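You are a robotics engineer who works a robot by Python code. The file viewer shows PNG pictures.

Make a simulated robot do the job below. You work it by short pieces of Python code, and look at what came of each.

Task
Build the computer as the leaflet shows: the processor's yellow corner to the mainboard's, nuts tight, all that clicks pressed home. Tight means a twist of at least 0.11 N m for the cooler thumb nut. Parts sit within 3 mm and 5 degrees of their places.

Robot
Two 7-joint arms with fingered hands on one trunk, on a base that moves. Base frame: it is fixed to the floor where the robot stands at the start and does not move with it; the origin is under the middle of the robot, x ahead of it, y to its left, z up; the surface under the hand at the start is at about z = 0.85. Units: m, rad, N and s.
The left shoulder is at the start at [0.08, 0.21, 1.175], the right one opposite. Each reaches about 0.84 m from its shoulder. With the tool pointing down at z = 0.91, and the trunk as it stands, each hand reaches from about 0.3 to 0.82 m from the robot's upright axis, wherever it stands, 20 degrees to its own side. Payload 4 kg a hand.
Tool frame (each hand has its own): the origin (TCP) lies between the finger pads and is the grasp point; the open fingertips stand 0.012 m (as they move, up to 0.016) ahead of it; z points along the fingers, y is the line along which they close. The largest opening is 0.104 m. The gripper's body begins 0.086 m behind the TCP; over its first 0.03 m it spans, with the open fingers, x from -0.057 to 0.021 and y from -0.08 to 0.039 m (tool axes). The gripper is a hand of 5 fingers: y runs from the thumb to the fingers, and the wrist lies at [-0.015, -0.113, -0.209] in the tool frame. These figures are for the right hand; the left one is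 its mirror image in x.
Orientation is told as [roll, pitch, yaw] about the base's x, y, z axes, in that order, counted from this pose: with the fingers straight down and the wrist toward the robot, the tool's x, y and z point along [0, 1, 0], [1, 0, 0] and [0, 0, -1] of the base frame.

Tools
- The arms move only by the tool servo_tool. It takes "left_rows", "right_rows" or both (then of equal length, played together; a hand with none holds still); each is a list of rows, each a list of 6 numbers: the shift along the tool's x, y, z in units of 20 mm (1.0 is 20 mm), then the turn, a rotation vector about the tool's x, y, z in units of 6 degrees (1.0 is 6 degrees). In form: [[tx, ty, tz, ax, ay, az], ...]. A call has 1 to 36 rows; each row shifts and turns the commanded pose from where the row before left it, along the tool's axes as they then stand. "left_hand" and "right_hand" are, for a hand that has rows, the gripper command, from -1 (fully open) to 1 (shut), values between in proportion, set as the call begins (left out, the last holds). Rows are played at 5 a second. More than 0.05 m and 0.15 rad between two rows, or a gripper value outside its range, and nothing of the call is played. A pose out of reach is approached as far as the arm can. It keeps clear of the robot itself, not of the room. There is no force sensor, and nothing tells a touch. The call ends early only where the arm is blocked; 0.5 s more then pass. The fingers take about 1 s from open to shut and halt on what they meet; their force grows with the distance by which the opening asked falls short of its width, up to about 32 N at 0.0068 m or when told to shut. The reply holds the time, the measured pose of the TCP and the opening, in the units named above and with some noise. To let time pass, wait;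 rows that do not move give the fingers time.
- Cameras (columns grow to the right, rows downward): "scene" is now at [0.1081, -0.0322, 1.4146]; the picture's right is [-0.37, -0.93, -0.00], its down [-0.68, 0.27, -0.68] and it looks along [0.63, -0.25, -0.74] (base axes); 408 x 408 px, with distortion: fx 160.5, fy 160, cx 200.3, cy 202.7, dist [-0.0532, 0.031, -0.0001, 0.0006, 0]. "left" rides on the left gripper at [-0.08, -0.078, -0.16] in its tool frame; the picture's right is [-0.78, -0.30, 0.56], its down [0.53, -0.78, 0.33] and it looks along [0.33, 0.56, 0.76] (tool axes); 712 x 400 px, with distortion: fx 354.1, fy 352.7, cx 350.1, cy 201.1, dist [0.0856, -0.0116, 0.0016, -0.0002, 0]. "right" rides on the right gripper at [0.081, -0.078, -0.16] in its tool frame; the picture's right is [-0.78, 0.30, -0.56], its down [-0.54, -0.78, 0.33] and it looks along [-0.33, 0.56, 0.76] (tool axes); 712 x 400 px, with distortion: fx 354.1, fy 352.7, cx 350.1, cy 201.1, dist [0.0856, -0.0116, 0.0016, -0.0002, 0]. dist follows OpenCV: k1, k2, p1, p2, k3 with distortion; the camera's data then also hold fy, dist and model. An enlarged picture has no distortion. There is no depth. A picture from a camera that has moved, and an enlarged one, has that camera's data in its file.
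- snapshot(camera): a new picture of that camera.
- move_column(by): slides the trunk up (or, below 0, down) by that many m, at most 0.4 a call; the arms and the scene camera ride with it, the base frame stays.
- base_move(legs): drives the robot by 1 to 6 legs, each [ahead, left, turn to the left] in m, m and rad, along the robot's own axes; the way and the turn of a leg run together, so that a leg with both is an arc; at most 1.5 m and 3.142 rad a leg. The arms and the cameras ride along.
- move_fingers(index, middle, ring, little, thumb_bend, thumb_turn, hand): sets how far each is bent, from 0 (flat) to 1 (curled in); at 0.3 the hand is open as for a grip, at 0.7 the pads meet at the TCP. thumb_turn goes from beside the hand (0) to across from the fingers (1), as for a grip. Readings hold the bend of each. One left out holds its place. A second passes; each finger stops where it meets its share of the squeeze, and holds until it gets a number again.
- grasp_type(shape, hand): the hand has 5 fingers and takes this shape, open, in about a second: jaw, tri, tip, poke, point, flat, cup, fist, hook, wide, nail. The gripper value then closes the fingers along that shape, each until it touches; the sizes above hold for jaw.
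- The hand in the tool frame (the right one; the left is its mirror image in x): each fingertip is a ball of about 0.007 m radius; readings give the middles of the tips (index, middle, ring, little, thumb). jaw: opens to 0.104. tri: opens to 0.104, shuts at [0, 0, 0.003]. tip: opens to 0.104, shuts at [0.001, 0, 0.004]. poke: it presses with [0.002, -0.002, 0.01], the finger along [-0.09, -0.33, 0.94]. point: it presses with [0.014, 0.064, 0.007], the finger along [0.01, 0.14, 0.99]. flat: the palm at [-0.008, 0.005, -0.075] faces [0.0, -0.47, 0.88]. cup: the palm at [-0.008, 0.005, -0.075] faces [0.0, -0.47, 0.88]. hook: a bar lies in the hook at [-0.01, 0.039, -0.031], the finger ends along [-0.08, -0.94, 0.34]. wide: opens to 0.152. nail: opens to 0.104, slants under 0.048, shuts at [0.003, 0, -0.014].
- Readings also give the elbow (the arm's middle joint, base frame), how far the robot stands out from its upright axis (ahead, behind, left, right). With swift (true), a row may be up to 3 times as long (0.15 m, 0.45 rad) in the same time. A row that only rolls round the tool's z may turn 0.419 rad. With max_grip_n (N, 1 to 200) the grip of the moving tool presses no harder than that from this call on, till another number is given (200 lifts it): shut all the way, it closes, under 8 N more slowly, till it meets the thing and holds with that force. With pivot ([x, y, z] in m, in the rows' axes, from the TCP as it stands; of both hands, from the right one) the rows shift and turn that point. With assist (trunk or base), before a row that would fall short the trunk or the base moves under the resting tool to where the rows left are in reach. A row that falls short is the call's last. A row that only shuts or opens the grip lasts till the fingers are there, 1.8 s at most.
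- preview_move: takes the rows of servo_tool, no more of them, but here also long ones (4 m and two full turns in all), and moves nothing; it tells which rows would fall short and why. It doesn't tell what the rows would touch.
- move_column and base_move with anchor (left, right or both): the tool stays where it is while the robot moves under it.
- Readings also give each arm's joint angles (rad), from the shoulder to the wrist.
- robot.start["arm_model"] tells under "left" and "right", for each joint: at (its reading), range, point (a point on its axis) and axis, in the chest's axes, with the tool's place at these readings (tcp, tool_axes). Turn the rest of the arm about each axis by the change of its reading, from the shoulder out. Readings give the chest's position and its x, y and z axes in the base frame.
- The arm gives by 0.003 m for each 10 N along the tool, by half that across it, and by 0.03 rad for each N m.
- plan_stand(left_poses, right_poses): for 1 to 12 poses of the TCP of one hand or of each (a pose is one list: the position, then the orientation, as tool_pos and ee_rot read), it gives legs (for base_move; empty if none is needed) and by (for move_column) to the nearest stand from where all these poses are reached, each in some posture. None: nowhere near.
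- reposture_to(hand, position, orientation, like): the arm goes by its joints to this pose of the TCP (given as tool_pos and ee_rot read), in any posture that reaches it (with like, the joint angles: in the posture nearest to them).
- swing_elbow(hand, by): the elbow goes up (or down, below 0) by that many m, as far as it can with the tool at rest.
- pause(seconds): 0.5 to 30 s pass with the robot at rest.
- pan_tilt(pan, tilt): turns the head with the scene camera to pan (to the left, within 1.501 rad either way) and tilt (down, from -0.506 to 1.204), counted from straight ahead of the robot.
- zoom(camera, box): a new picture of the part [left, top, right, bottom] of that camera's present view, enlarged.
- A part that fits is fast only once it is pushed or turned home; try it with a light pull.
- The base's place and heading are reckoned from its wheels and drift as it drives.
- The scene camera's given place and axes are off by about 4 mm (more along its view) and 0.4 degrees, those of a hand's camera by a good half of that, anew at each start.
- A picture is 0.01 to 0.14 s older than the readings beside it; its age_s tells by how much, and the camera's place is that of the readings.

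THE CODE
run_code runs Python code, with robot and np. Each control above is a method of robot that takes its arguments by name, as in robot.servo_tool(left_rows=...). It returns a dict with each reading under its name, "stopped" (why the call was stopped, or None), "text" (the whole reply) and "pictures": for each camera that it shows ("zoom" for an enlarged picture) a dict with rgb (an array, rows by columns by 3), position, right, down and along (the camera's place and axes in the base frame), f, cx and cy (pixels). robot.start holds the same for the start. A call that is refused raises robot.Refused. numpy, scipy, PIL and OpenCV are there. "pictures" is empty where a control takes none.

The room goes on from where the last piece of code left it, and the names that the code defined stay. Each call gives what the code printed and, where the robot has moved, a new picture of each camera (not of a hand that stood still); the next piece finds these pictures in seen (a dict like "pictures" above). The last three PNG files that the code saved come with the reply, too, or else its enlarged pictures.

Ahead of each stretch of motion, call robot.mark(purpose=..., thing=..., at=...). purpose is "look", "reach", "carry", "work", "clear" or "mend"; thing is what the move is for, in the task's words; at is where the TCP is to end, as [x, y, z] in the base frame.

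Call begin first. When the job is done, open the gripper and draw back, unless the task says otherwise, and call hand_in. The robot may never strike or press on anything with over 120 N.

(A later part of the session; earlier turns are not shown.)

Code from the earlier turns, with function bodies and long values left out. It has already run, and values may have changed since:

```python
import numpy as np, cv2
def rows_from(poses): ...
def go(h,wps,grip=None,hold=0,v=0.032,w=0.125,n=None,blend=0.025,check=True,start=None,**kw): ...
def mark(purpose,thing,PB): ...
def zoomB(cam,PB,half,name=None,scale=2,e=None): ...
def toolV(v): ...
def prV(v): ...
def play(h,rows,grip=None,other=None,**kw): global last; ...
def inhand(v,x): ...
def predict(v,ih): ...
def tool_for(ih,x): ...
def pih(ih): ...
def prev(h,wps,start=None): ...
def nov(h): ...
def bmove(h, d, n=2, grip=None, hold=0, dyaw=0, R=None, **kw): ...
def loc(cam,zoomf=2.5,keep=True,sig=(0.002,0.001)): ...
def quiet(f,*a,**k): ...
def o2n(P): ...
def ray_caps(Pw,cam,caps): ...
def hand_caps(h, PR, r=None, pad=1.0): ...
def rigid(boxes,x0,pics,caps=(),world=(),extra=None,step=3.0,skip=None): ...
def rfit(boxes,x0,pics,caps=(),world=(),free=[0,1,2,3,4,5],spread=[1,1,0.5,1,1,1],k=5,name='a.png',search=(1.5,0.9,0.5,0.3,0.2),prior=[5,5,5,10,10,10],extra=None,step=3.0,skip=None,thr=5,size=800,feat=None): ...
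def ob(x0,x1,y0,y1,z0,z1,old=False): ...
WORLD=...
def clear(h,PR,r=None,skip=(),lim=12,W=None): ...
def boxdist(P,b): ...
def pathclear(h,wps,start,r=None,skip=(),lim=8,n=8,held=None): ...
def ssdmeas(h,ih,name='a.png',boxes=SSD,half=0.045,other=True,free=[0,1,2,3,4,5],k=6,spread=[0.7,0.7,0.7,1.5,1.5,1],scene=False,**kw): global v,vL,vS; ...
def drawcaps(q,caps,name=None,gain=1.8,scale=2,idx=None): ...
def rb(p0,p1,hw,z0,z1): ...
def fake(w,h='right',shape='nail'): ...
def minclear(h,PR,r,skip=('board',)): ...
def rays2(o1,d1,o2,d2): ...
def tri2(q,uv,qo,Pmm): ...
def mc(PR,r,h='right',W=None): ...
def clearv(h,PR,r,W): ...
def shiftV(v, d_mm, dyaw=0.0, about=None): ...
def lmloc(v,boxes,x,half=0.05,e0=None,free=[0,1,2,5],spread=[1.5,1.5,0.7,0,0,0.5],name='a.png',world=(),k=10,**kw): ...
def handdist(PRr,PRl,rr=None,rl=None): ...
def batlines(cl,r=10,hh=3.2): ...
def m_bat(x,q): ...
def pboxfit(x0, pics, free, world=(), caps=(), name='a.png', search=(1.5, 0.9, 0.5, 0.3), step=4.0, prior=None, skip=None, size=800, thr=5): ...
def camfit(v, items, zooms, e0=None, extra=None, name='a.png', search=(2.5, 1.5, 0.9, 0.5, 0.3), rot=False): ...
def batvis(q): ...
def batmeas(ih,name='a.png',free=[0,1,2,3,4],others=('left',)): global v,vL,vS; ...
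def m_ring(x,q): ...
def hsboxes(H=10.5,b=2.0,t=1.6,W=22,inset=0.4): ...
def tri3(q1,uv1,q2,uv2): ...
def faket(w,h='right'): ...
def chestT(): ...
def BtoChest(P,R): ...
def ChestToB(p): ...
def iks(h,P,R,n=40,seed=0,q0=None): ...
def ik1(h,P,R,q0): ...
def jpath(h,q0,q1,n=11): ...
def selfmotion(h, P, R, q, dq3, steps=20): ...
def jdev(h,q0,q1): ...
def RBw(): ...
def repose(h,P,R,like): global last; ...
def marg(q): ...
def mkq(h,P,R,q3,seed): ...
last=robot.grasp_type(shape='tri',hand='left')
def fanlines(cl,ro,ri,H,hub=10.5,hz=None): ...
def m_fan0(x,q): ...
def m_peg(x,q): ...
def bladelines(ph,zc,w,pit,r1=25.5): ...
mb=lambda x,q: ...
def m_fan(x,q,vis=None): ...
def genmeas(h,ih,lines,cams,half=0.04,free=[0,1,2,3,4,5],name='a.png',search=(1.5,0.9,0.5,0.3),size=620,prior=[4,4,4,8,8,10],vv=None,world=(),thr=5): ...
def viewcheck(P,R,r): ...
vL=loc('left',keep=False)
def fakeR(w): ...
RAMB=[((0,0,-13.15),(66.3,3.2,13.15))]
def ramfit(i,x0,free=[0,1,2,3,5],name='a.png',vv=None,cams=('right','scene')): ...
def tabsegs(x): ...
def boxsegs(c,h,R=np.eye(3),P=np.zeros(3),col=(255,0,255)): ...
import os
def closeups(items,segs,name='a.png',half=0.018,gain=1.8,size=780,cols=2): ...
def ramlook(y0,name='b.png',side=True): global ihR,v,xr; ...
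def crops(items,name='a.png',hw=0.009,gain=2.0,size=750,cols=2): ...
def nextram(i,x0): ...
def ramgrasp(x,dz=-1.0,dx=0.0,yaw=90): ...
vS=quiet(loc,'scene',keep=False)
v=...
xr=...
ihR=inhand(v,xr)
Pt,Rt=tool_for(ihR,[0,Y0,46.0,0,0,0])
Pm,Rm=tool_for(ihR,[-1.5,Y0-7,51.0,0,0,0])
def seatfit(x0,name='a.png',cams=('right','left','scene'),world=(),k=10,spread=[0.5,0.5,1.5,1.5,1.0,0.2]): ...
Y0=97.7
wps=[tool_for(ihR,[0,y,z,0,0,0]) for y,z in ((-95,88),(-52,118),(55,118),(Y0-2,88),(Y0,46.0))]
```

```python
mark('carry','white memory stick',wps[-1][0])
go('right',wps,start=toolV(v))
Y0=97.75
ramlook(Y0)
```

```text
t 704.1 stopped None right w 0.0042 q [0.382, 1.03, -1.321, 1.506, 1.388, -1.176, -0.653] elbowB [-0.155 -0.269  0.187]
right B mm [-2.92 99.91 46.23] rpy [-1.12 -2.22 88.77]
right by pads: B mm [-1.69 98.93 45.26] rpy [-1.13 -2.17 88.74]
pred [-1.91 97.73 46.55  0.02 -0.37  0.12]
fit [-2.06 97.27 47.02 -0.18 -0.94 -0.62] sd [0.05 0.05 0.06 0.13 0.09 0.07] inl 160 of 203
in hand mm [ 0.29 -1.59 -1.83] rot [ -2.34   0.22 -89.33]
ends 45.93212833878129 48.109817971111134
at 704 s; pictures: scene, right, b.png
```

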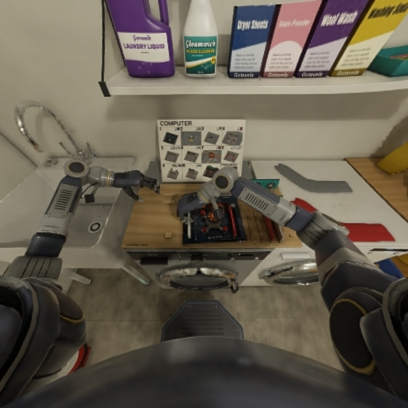

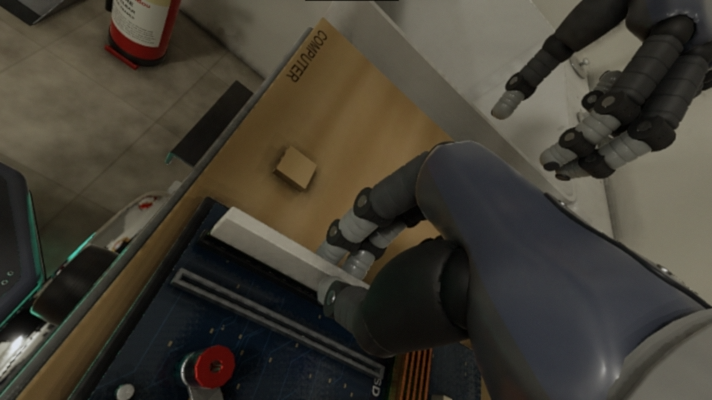

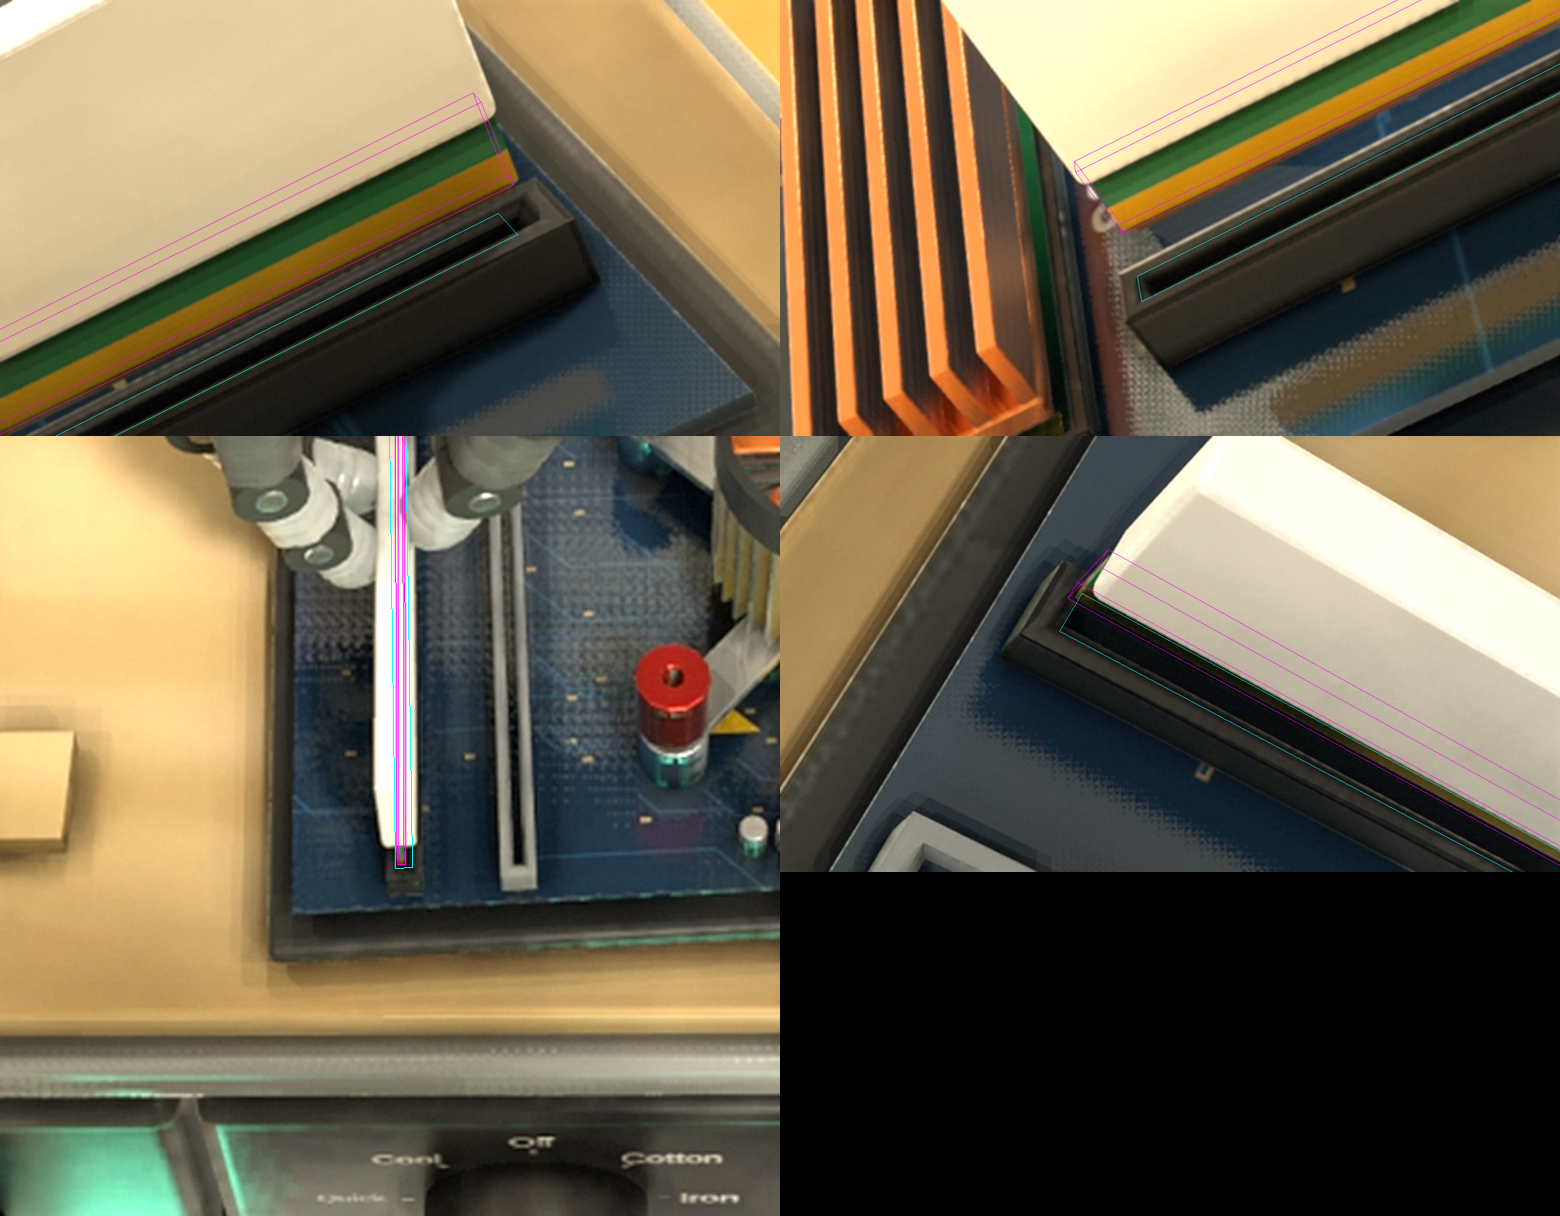

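```python
caps=hand_caps('right',toolV(v))
print(rfit(RAMB,xr,ssdmeas.pics[1:],caps,[],spread=[0.5,0.5,0.5,1,0.5,0.3],k=6,step=5,name='/tmp/a.png'))
w1=tool_for(ihR,[0.2,Y0,43.6,0,0,0])
mark('carry','white memory stick',w1[0])
go('right',[w1],start=toolV(v),n=2,grip=1,max_grip_n=30)
ramlook(Y0)
```

```text
fit [-2.45 97.36 47.2  -0.37 -0.69 -0.67] sd [0.07 0.06 0.07 0.18 0.09 0.07] inl 121 of 149
[-2.4501 97.3586 47.2027 -0.3671 -0.6894 -0.6733]
t 704.8 stopped None right w 0.001 q [0.368, 1.031, -1.312, 1.47, 1.414, -1.187, -0.688] elbowB [-0.152 -0.268  0.188]
right B mm [ -2.93 101.36  44.1 ] rpy [-0.16 -2.26 89.67]
right by pads: B mm [ 0.21 99.43 42.19] rpy [-0.16 -2.19 89.61]
pred [-0.1  97.77 43.96 -0.15  0.03  0.28]
fit [-0.61 97.87 43.69 -0.89  0.58  1.02] sd [0.05 0.05 0.08 0.14 0.12 0.07] inl 166 of 196
in hand mm [ 0.81 -1.5  -1.55] rot [ -3.07   0.79 -88.61]
ends 44.359758138554966 43.01130124423126
at 705 s; pictures: scene, right, b.png
```

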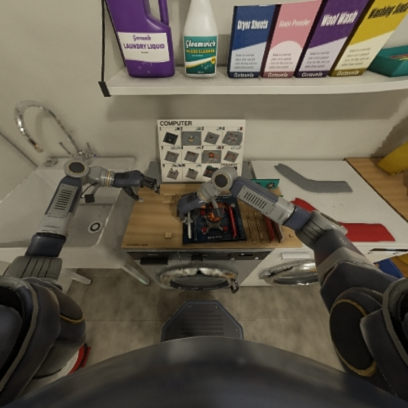

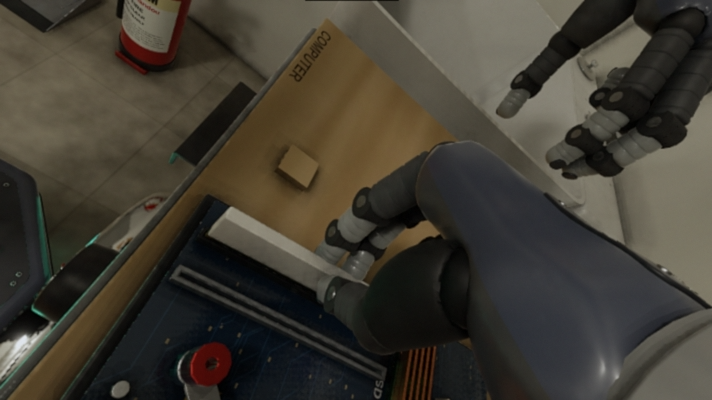

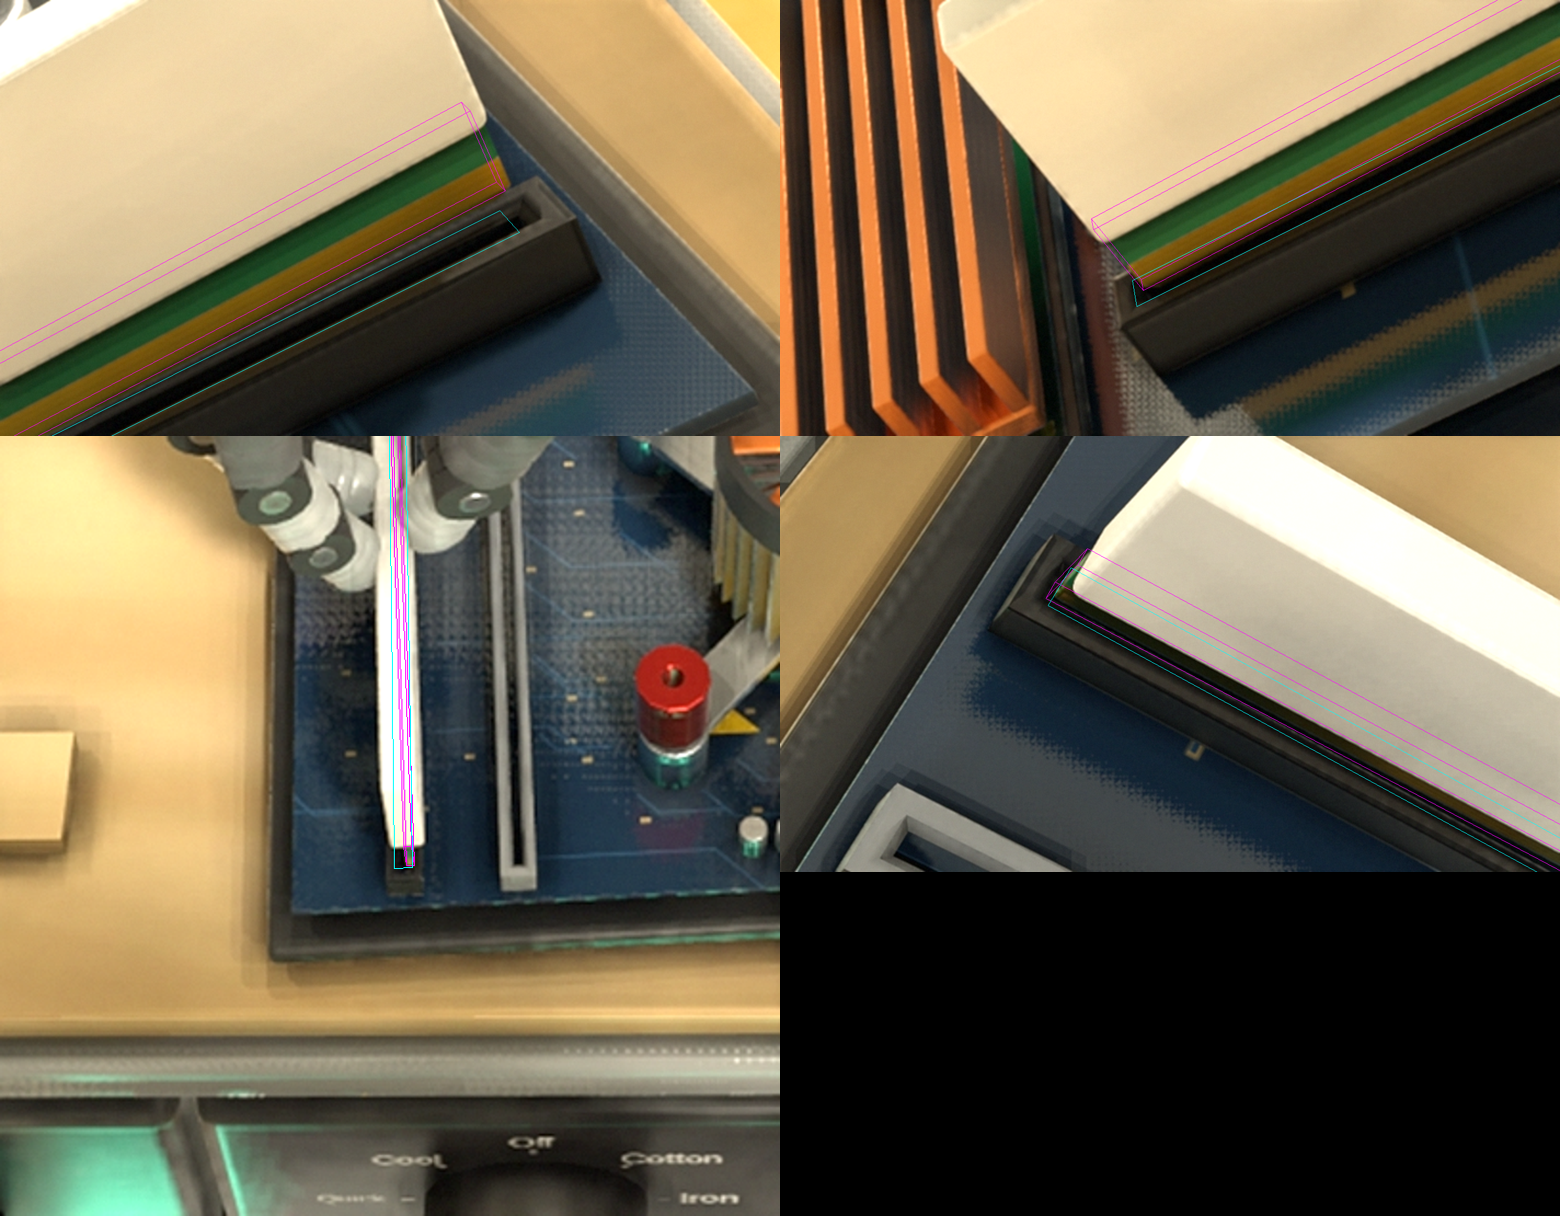

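```python
w1=tool_for(ihR,[0.35,Y0+0.3,43.6,-0.5,0,0.0]); w2=tool_for(ihR,[0.35,Y0+0.3,38.6,-0.5,0,0.0])
z0=toolV(v)[0][2]*1e3; cmdz=w2[0][2]*1e3
mark('work','white memory stick',w2[0])
rows=rows_from([toolV(v),w1,((w1[0]+w2[0])/2,w2[1]),w2])
print(np.round(rows,3))
```

```text
[[-0.05   0.009  0.004 -0.066 -0.102  0.167]
 [ 0.002 -0.006  0.125  0.     0.     0.   ]
 [ 0.002 -0.006  0.125  0.     0.     0.   ]]
at 705 s; pictures: none, as the robot has not moved
```

```python
play('right',[list(map(float,r)) for r in rows])
ramlook(Y0); print('cmd z',cmdz,'defl',toolV(v)[0][2]*1e3-cmdz)
```

```text
t 705.6 stopped None right w 0.0008 q [0.379, 1.014, -1.316, 1.484, 1.393, -1.164, -0.67] elbowB [-0.159 -0.268  0.186]
right B mm [ -1.84 101.92  40.19] rpy [-0.56 -3.08 88.3 ]
right by pads: B mm [  0.52 100.49  41.17] rpy [-0.54 -2.94 88.39]
pred [-0.35 98.94 42.63 -0.15  0.18 -0.21]
fit [-0.38 99.04 42.72 -2.2   0.12  1.49] sd [0.05 0.05 0.06 0.13 0.08 0.06] inl 162 of 198
in hand mm [ 0.84 -1.39 -1.63] rot [ -5.1    0.82 -86.91]
ends 42.85880850815498 42.57678528868939
cmd z 37.1268317172755 defl 4.039558827883745
at 706 s; pictures: scene, b.png
```

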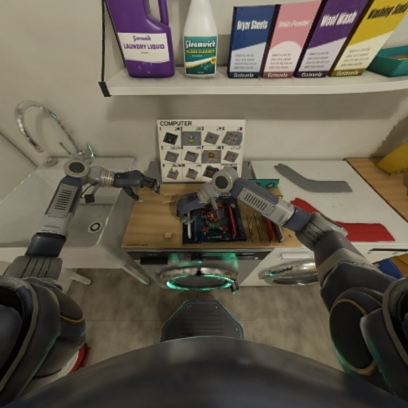

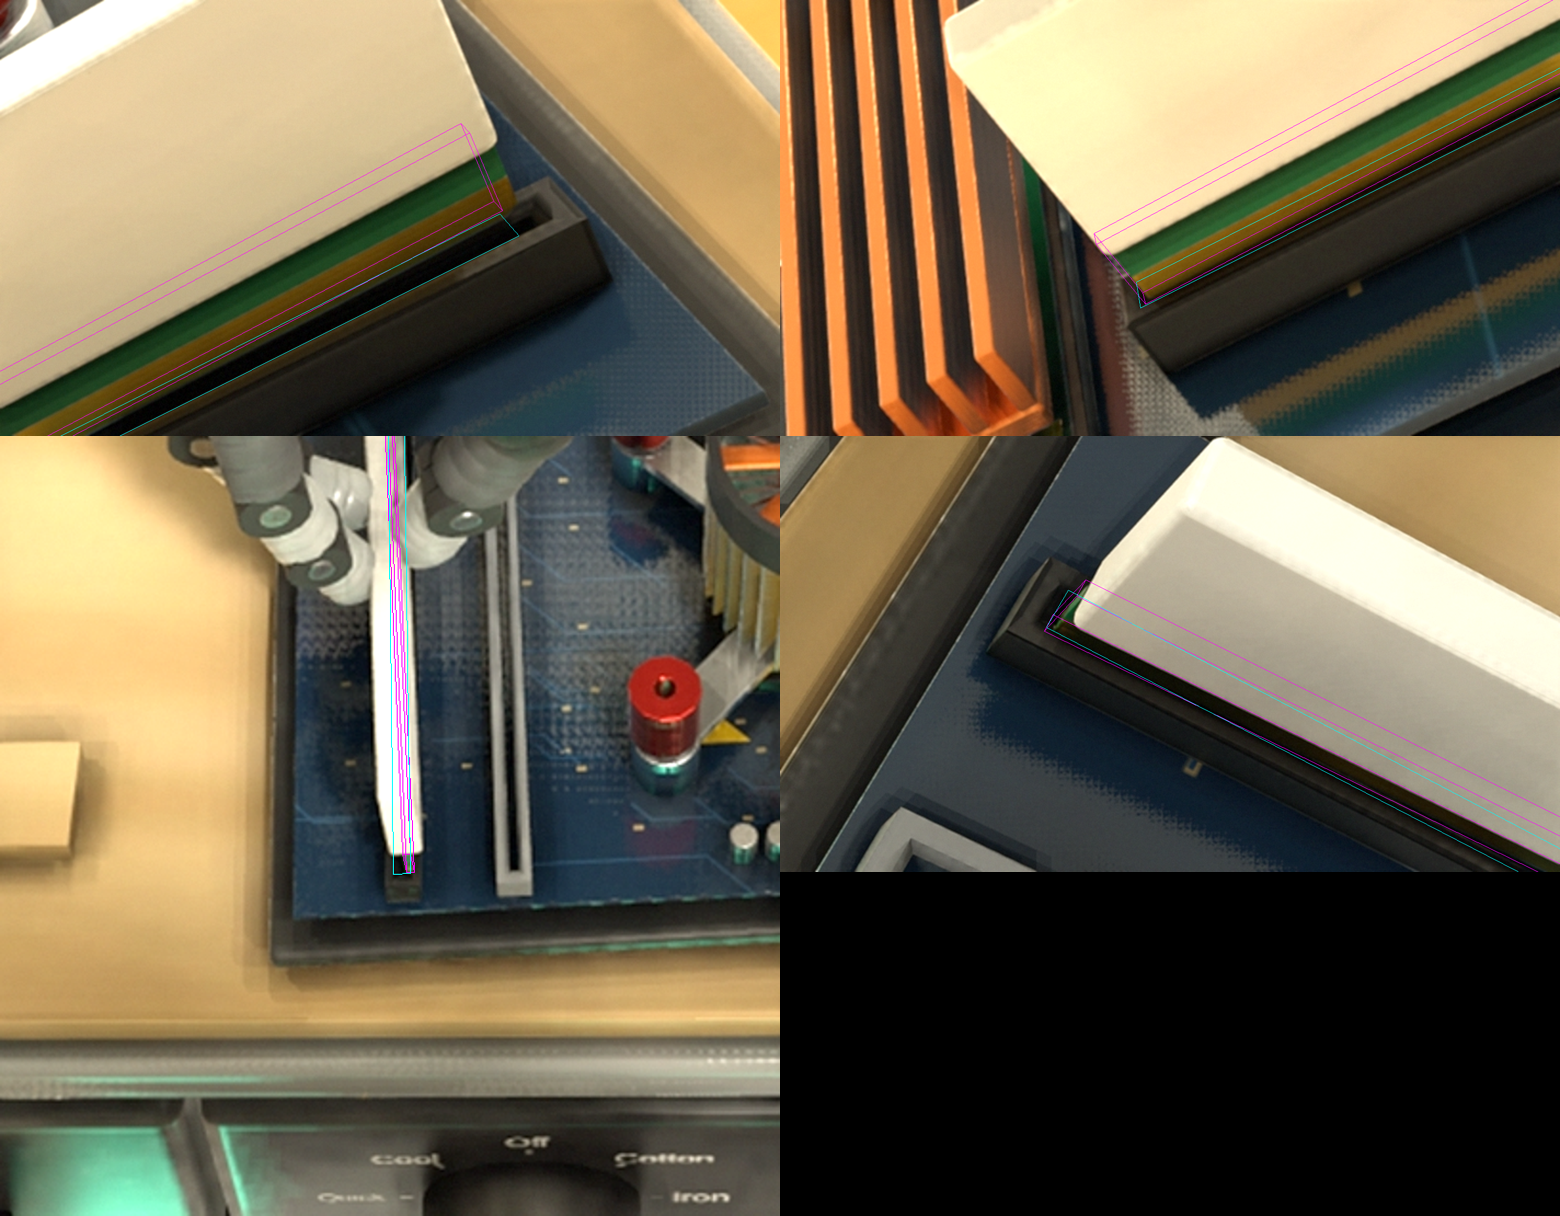

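```python
print(last['right_fingertips'])
w1=tool_for(ihR,[0.5,Y0+0.55,43.7,-0.9,0,-0.1])
P,R=toolV(v); dfl=P[2]*1e3-cmdz
mark('mend','white memory stick',w1[0])
up=np.array([0,0,dfl*1e-3])
rows=rows_from([(P,R),(P+up,R),(w1[0]+up,w1[1])]); cmdz=w1[0][2]*1e3
play('right',[list(map(float,r)) for r in rows])
print(last['right_fingertips'])
ramlook(Y0); print('cmd z',cmdz,'defl',toolV(v)[0][2]*1e3-cmdz)
```

```text
[[0.0097, 0.0058, 0.0044], [-0.0095, 0.0067, 0.0042], [-0.0251, -0.0044, -0.0662], [-0.0365, -0.0052, -0.0707], [-0.0006, -0.0084, 0.0025]]
t 706.5 stopped None right w 0.0006 q [0.401, 1.012, -1.33, 1.504, 1.388, -1.136, -0.648] elbowB [-0.161 -0.274  0.184]
right B mm [  0.23 102.07  43.65] rpy [-0.87 -4.06 86.72]
[[0.0097, 0.0058, 0.0044], [-0.0095, 0.0067, 0.0042], [-0.0251, -0.0044, -0.0662], [-0.0365, -0.0052, -0.0707], [-0.0006, -0.0084, 0.0025]]
right by pads: B mm [ 1.97 99.5  42.99] rpy [-0.62 -3.84 86.82]
pred [ 1.04 98.05 44.52 -1.3  -0.01 -0.08]
fit [ 1.09 98.1  43.87 -0.66  0.35 -0.25] sd [0.07 0.05 0.07 0.17 0.1  0.07] inl 156 of 201
in hand mm [ 0.8  -1.38 -0.98] rot [ -4.47   1.16 -87.1 ]
ends 44.274358771794674 43.46396145572131
cmd z 42.1832338187619 defl 0.8094717431757559
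at 706 s; pictures: scene, b.png
```

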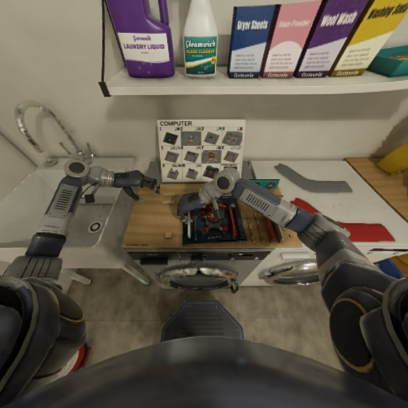

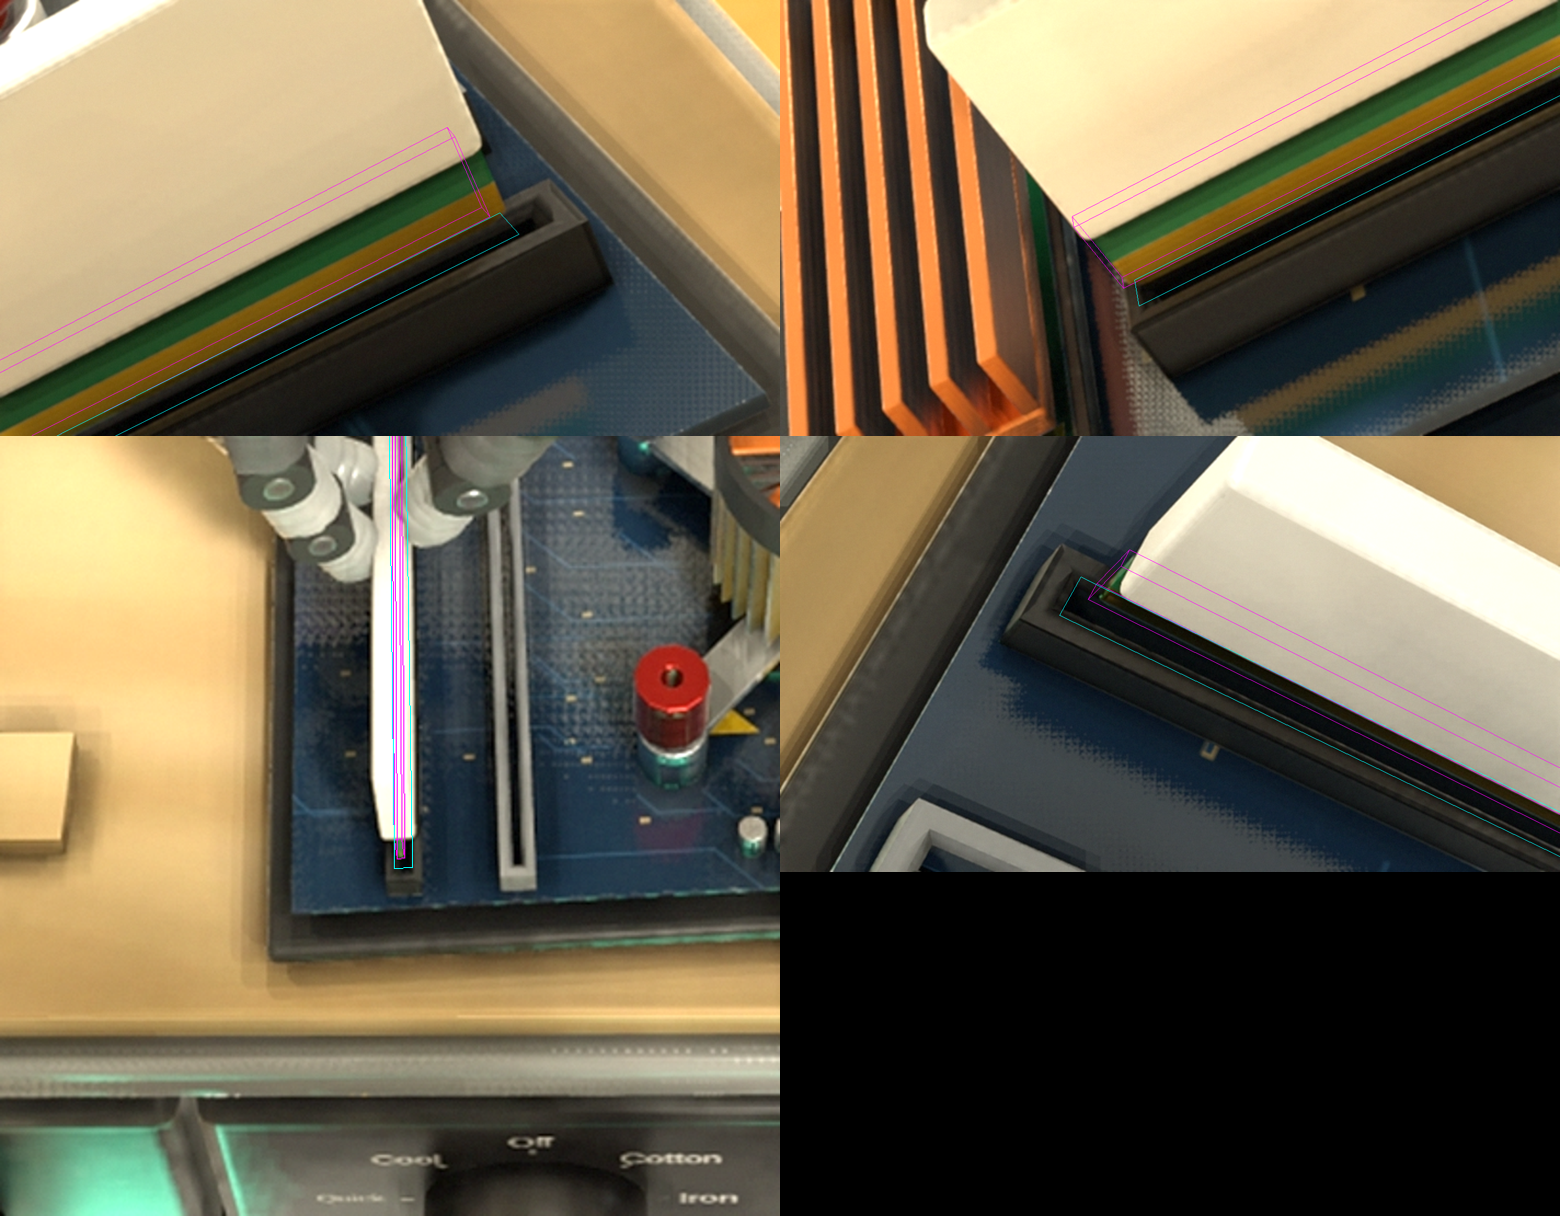

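```python
caps=hand_caps('right',toolV(v)); pp=ssdmeas.pics
print('e left',np.round(vL['e'],4),vL.get('n'), 'n right',v.get('n'),'n scene',vS.get('n'))
xa=rfit(RAMB,xr,[pp[0],pp[2]],caps,[],spread=[0.5,0.5,0.5,1,0.5,0.3],k=6,step=5,name='a.png')
sl=pboxfit([0,Y0,7,0,139.2,7.45,7],[pp[0],pp[2]],free=[0,1,2,3],caps=caps,world=[(xr[:3]-[0,0,17.7],np.array([66.5,3.6,17.7]))],name='b.png')
```

```text
e left [0. 0. 0. 0. 0. 0.] 0 n right 15 n scene 20
fit [ 0.99 98.06 44.44 -0.87 -0.49 -0.34] sd [0.08 0.07 0.2  0.17 0.21 0.07] inl 116 of 125
Traceback (most recent call last):
  File "code347", line 4, in <module>
    sl=pboxfit([0,Y0,7,0,139.2,7.45,7],[pp[0],pp[2]],free=[0,1,2,3],caps=caps,world=[(xr[:3]-[0,0,17.7],np.array([66.5,3.6,17.7]))],name='b.png')
  File "code255", line 11, in pboxfit
    Rw=Rxyz([0,0,b[2]]); hid|=ray_box((Pw-b[0])@Rw,(cam-b[0])@Rw,np.zeros(3),b[1],-0.3)
                 ~^^^
IndexError: tuple index out of range
at 706 s; pictures: a.png
```

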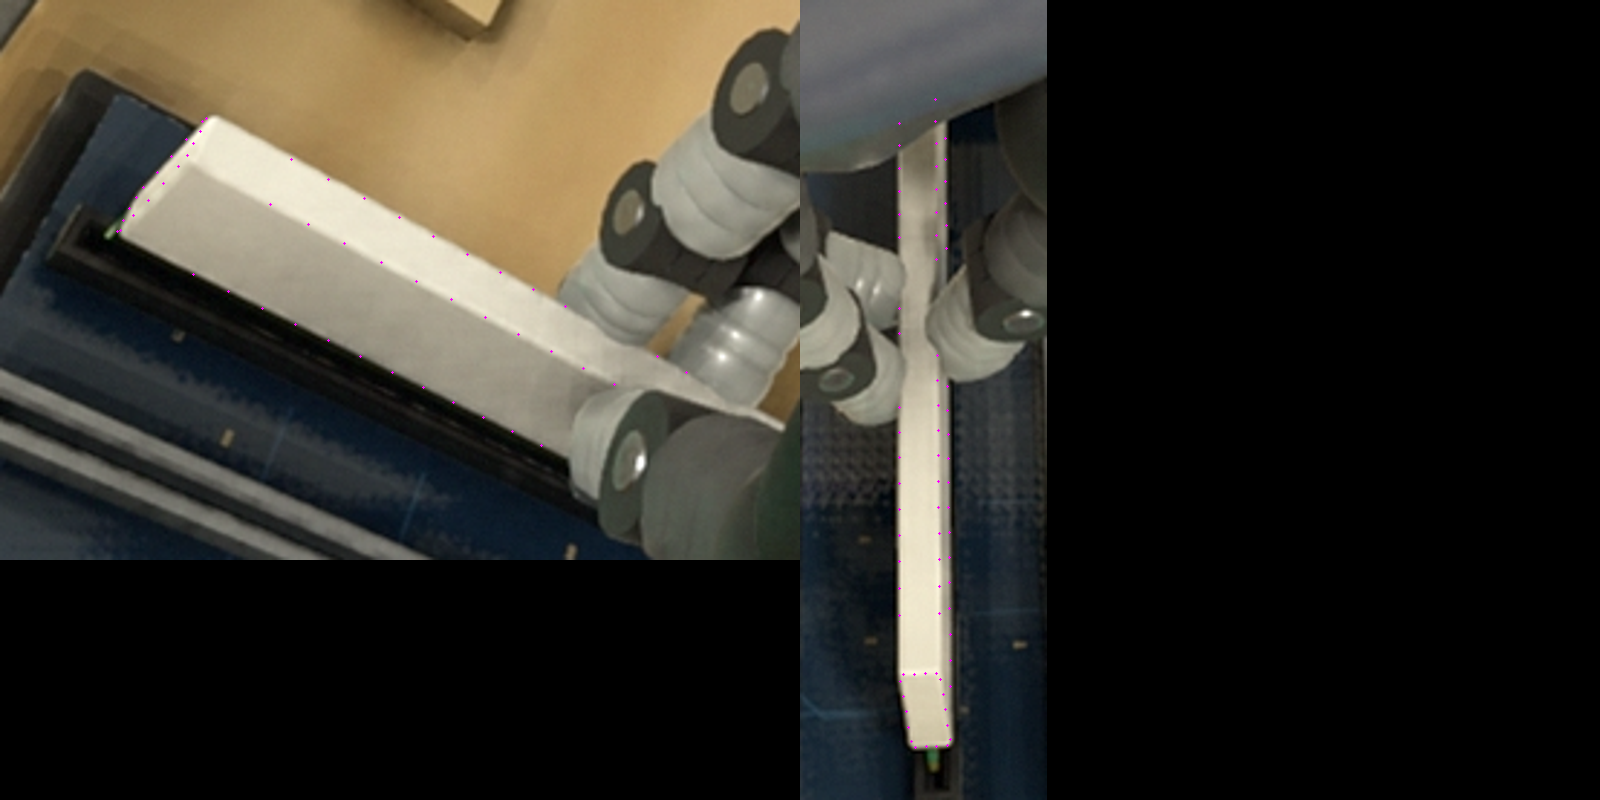

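```python
xr=np.array([1.0,98.08,44.0,-0.8,0.2,-0.3,]); ihR=inhand(v,xr)
w1=tool_for(ihR,[0.0,Y0+0.4,43.6,-0.8,0.1,-0.15]); w2=tool_for(ihR,[0.0,Y0+0.4,38.6,-0.8,0.1,-0.15])
mark('work','white memory stick',w2[0])
rows=rows_from([toolV(v),w1,((w1[0]+w2[0])/2,w2[1]),w2]); cmdz=w2[0][2]*1e3
play('right',[list(map(float,r)) for r in rows])
v,xr,ihR=ssdmeas('right',ihR,boxes=RAMB,half=0.075,step=5,scene=True,other=False,name='a.png',spread=[0.7,0.7,1.5,1.5,2,1],k=8)
print('cmd z',cmdz,'defl',toolV(v)[0][2]*1e3-cmdz)
crops((('left',nov('left'),(-64,Y0,8)),('left',nov('left'),(64,Y0,8))),hw=0.012,name='b.png')
```

```text
t 707.4 stopped None right w 0.0009 q [0.407, 1.004, -1.333, 1.504, 1.384, -1.131, -0.653] elbowB [-0.164 -0.273  0.183]
right B mm [ -1.07 101.96  40.93] rpy [-0.86 -4.19 86.78]
right by pads: B mm [ 0.38 99.96 40.12] rpy [-0.9  -4.15 86.78]
pred [-0.6  98.54 41.12 -0.51 -0.1  -0.36]
fit [-0.33 98.67 41.64 -1.81 -0.19 -0.63] sd [0.07 0.07 0.18 0.15 0.19 0.06] inl 115 of 124
in hand mm [ 0.61 -1.22 -1.62] rot [ -5.91   0.91 -87.4 ]
cmd z 37.59438798144889 defl 2.5279980062086906
at 707 s; pictures: scene, a.png, b.png
```

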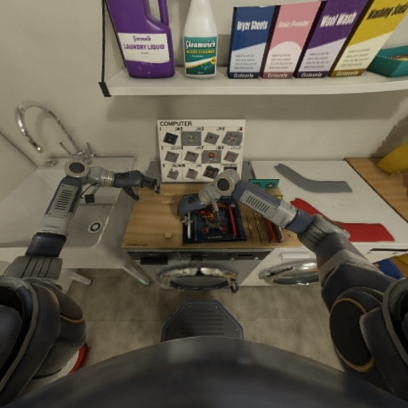

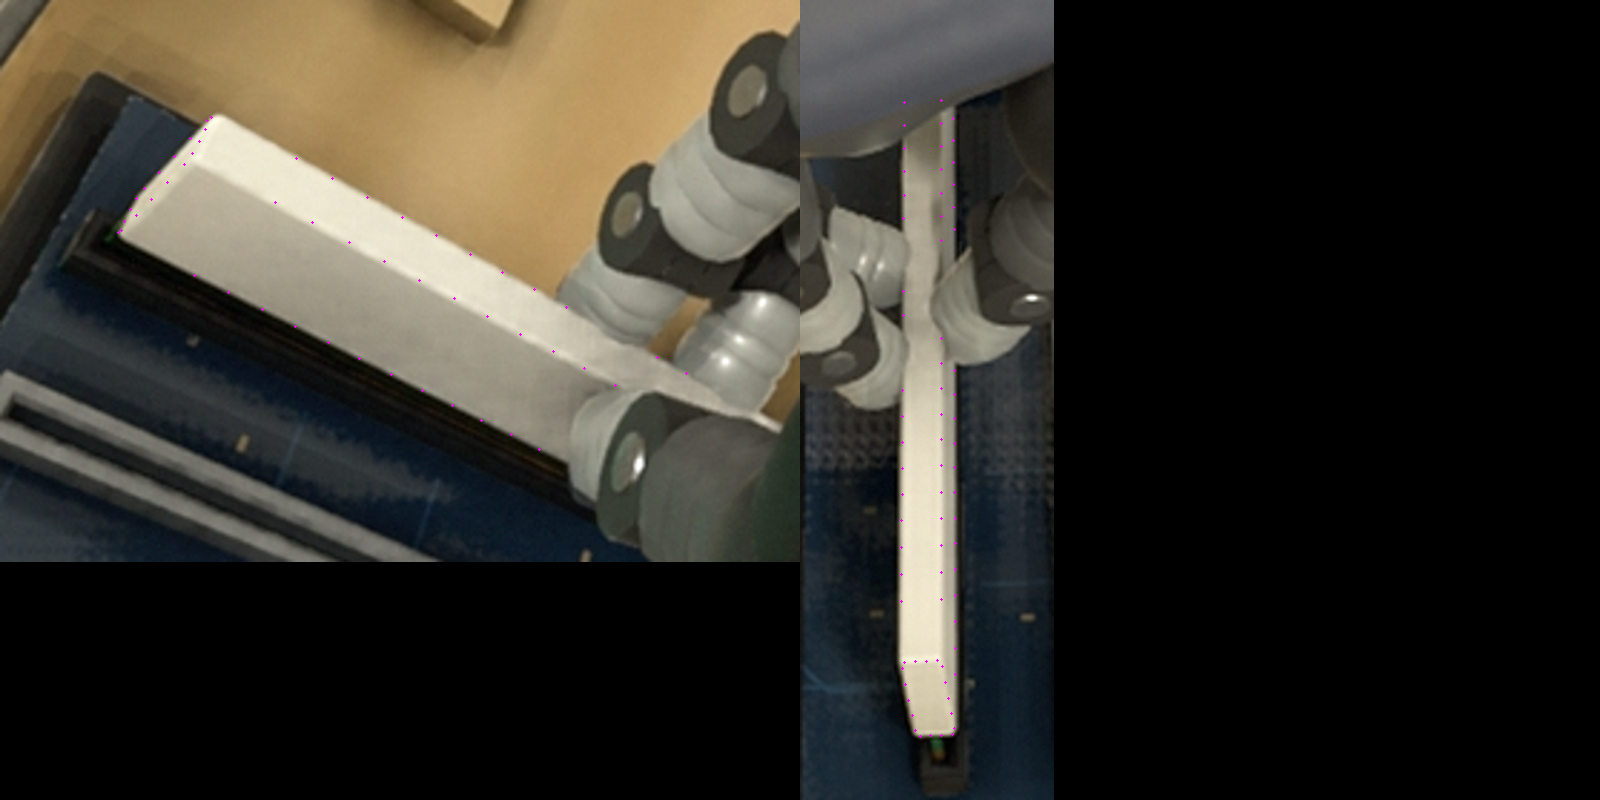

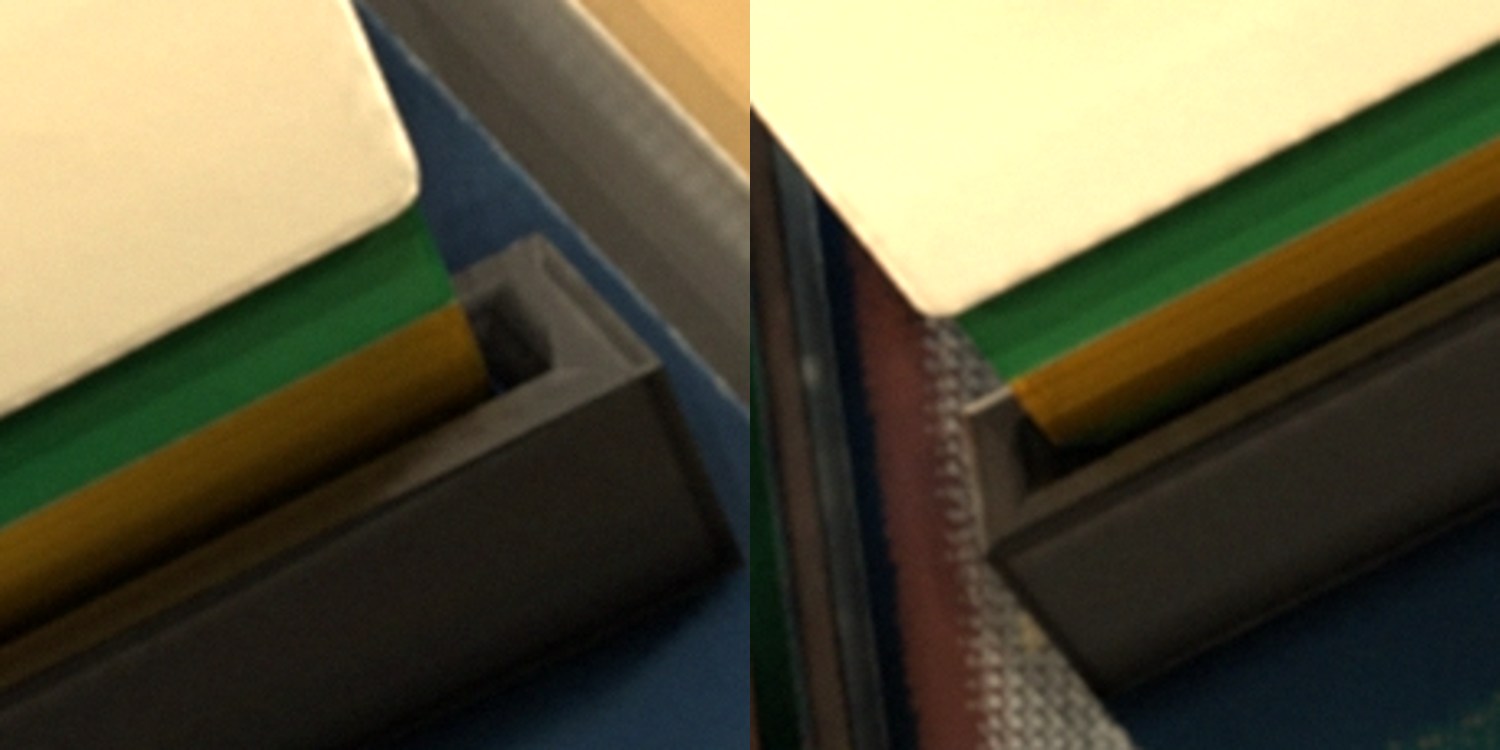

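```python
SLOTB=[((0,0,-3.5),(69.6,3.72,3.5))]
def locL(y0,xs,name='/tmp/l.png'):
    vv=quiet(loc,'left',keep=False)
    if vv.get('n',0)>=8: return vv
    vv=nov('left')
    quiet(lmloc,vv,SLOTB,np.array([0,y0,7.0,0,0,0]),half=0.075,free=[0,2,5],spread=[1.5,0,1,0,0,0.3],name=name,world=[(np.array(xs[:3])-[0,0,17.7],np.array([66.5,3.4,17.7]))],step=4,k=8)
    os.remove(name); return vv
def ramm(y0,name='a.png',x0=None,yl=None):
    global v,vL,vS,xr,ihR
    v=quiet(loc,'right'); prV(v); x0=predict(v,ihR) if x0 is None else np.array(x0,float)
    vS=quiet(loc,'scene',keep=False); vL=locL(y0 if yl is None else yl,x0)
    pics=[zoomB(c,x0[:3]*1e-3-[0,0,0.012],0.075,None,2,e=vv['e']) for c,vv in (('right',v),('left',vL),('scene',vS))]
    caps=hand_caps('right',toolV(v))+hand_caps('left',toolV(vL))
    wl=[(b[0],b[1]*([0.85,0.85,1] if len(b)>3 else 1)) for k_,b in WORLD.items() if k_!='board' and not (k_.startswith('seat') and abs(b[0][1]-x0[1])<5)]
    xr=rfit(RAMB,x0,pics,caps,wl,spread=[0.6,0.6,1.2,1.5,1.2,0.5],k=8,name=name,step=5,size=650); ihR=inhand(v,xr); pih(ihR)
    print('ends %.2f %.2f'%(xr[2]+66.5*np.sin(np.radians(xr[4])),xr[2]-66.5*np.sin(np.radians(xr[4]))),'cmd z %.2f defl %.2f'%(cmdz,toolV(v)[0][2]*1e3-cmdz),'n',v.get('n'),vL.get('n'),vS.get('n'))
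def push(d,n=3,dyaw=0,**kw):
    global cmdz
    cmdz+=d[2]; return bmove('right',d,n=n,dyaw=dyaw,**kw)
mark('work','white memory stick',toolV(v)[0]+[0,0,-0.003])
push([0.2,-0.7,-7],n=3,dyaw=0.4)
ramm(Y0)
```

```text
t 708.1 stopped None right w 0.0013 q [0.405, 0.995, -1.332, 1.494, 1.391, -1.129, -0.677] elbowB [-0.164 -0.273  0.181]
right B mm [ -1.82 101.12  38.31] rpy [-0.91 -4.57 87.19]
right by pads: B mm [ 0.46 99.99 37.69] rpy [-0.9  -4.47 87.31]
fit [-0.28 98.73 39.68 -1.84 -0.08 -0.34] sd [0.05 0.06 0.1  0.17 0.11 0.07] inl 129 of 198
in hand mm [ 0.64 -1.14 -2.1 ] rot [ -6.27   1.   -87.65]
ends 39.59 39.77 cmd z 30.59 defl 7.09 n 13 None 21
at 708 s; pictures: scene, a.png
```

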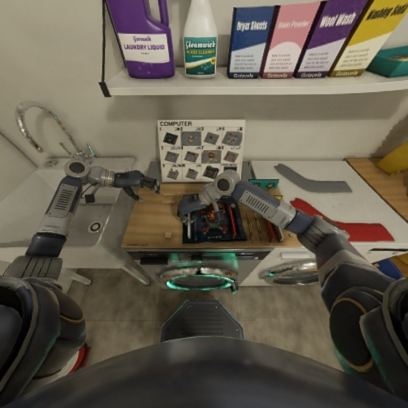

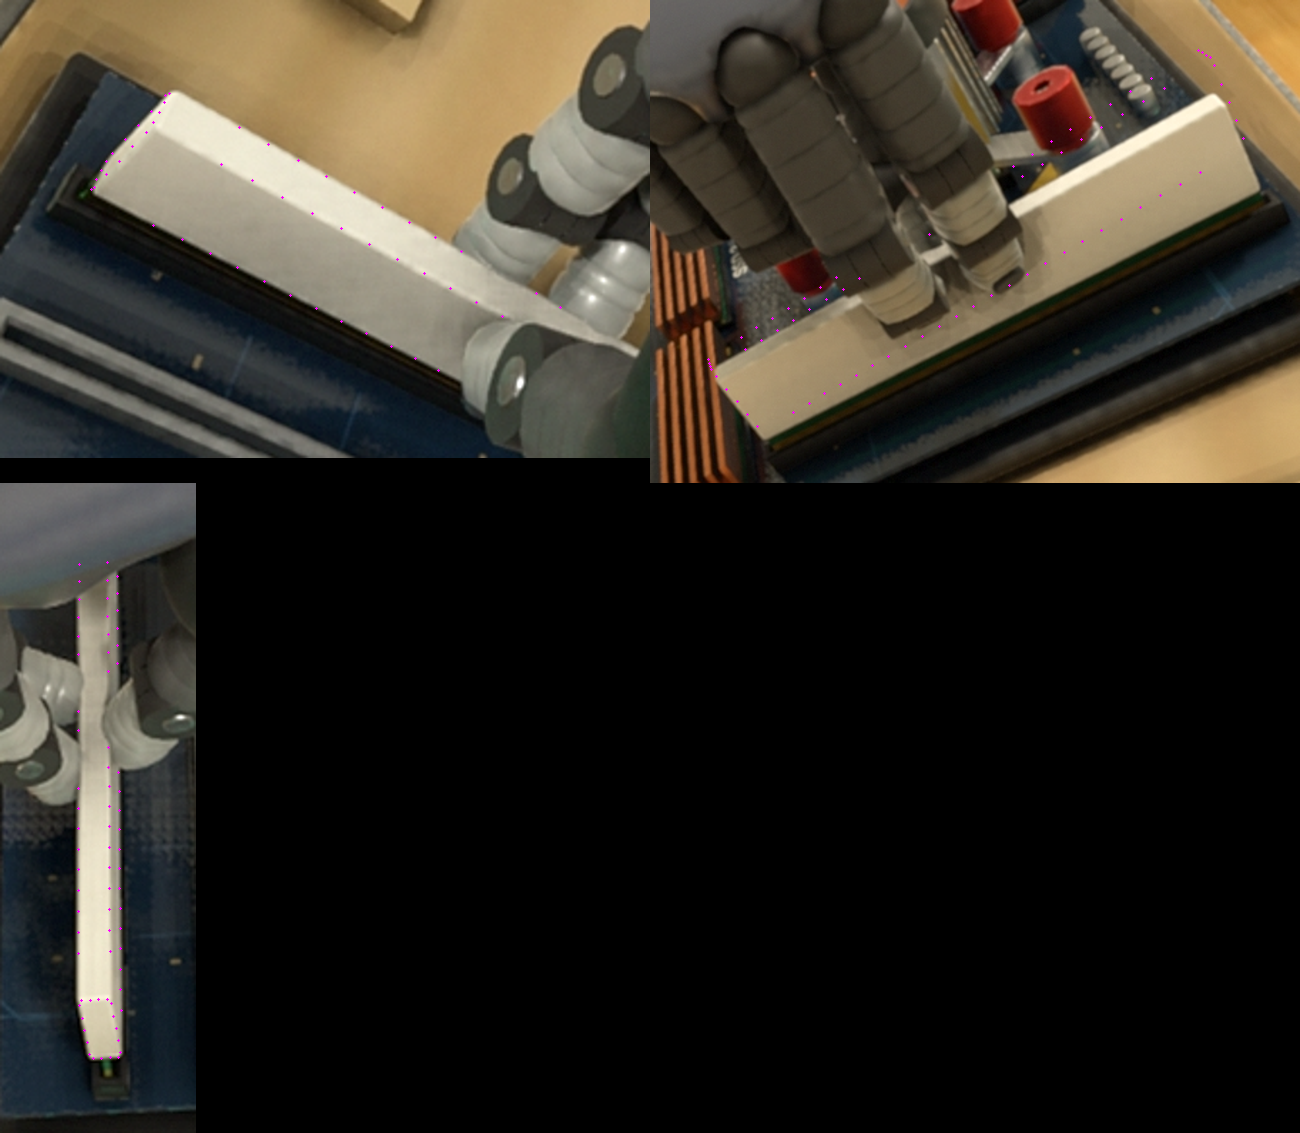

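```python
def locL(y0,xs,name='/tmp/l.png'):
    global eL
    vv=quiet(loc,'left',keep=False)
    if vv.get('n',0)>=8: eL=vv['e'].copy(); return vv
    vv=nov('left')
    quiet(lmloc,vv,SLOTB,np.array([0,y0,7.0,0,0,0]),half=0.075,free=[0,2],spread=[0.8,0,0.5,0,0,0],name=name,world=[(np.array(xs[:3])-[0,0,17.7],np.array([66.5,3.4,17.7]))],step=4,k=6,prior=[2,2,1.5,1,1,1])
    print('left e',np.round(vv['e'],4)); os.remove(name); return vv
mark('work','white memory stick',toolV(v)[0]+[0,0,-0.003])
push([0.1,-0.6,-5],n=2)
ramm(Y0)
```

```text
t 708.8 stopped None right w 0.0011 q [0.41, 0.986, -1.335, 1.491, 1.388, -1.124, -0.688] elbowB [-0.167 -0.273  0.178]
right B mm [ -1.92 101.45  34.23] rpy [-0.86 -4.63 87.21]
right by pads: B mm [ 0.11 99.34 33.98] rpy [-1.03 -4.64 87.28]
left e [ 0.     -0.     -0.     -0.0003 -0.0016 -0.0013]
fit [-0.63 97.35 37.19  0.26 -0.25 -0.2 ] sd [0.06 0.06 0.05 0.17 0.09 0.08] inl 148 of 203
in hand mm [ 0.58 -1.76 -3.37] rot [ -4.33   0.98 -87.47]
ends 36.90 37.49 cmd z 25.59 defl 8.39 n 13 None 18
at 709 s; pictures: scene, right, a.png
```

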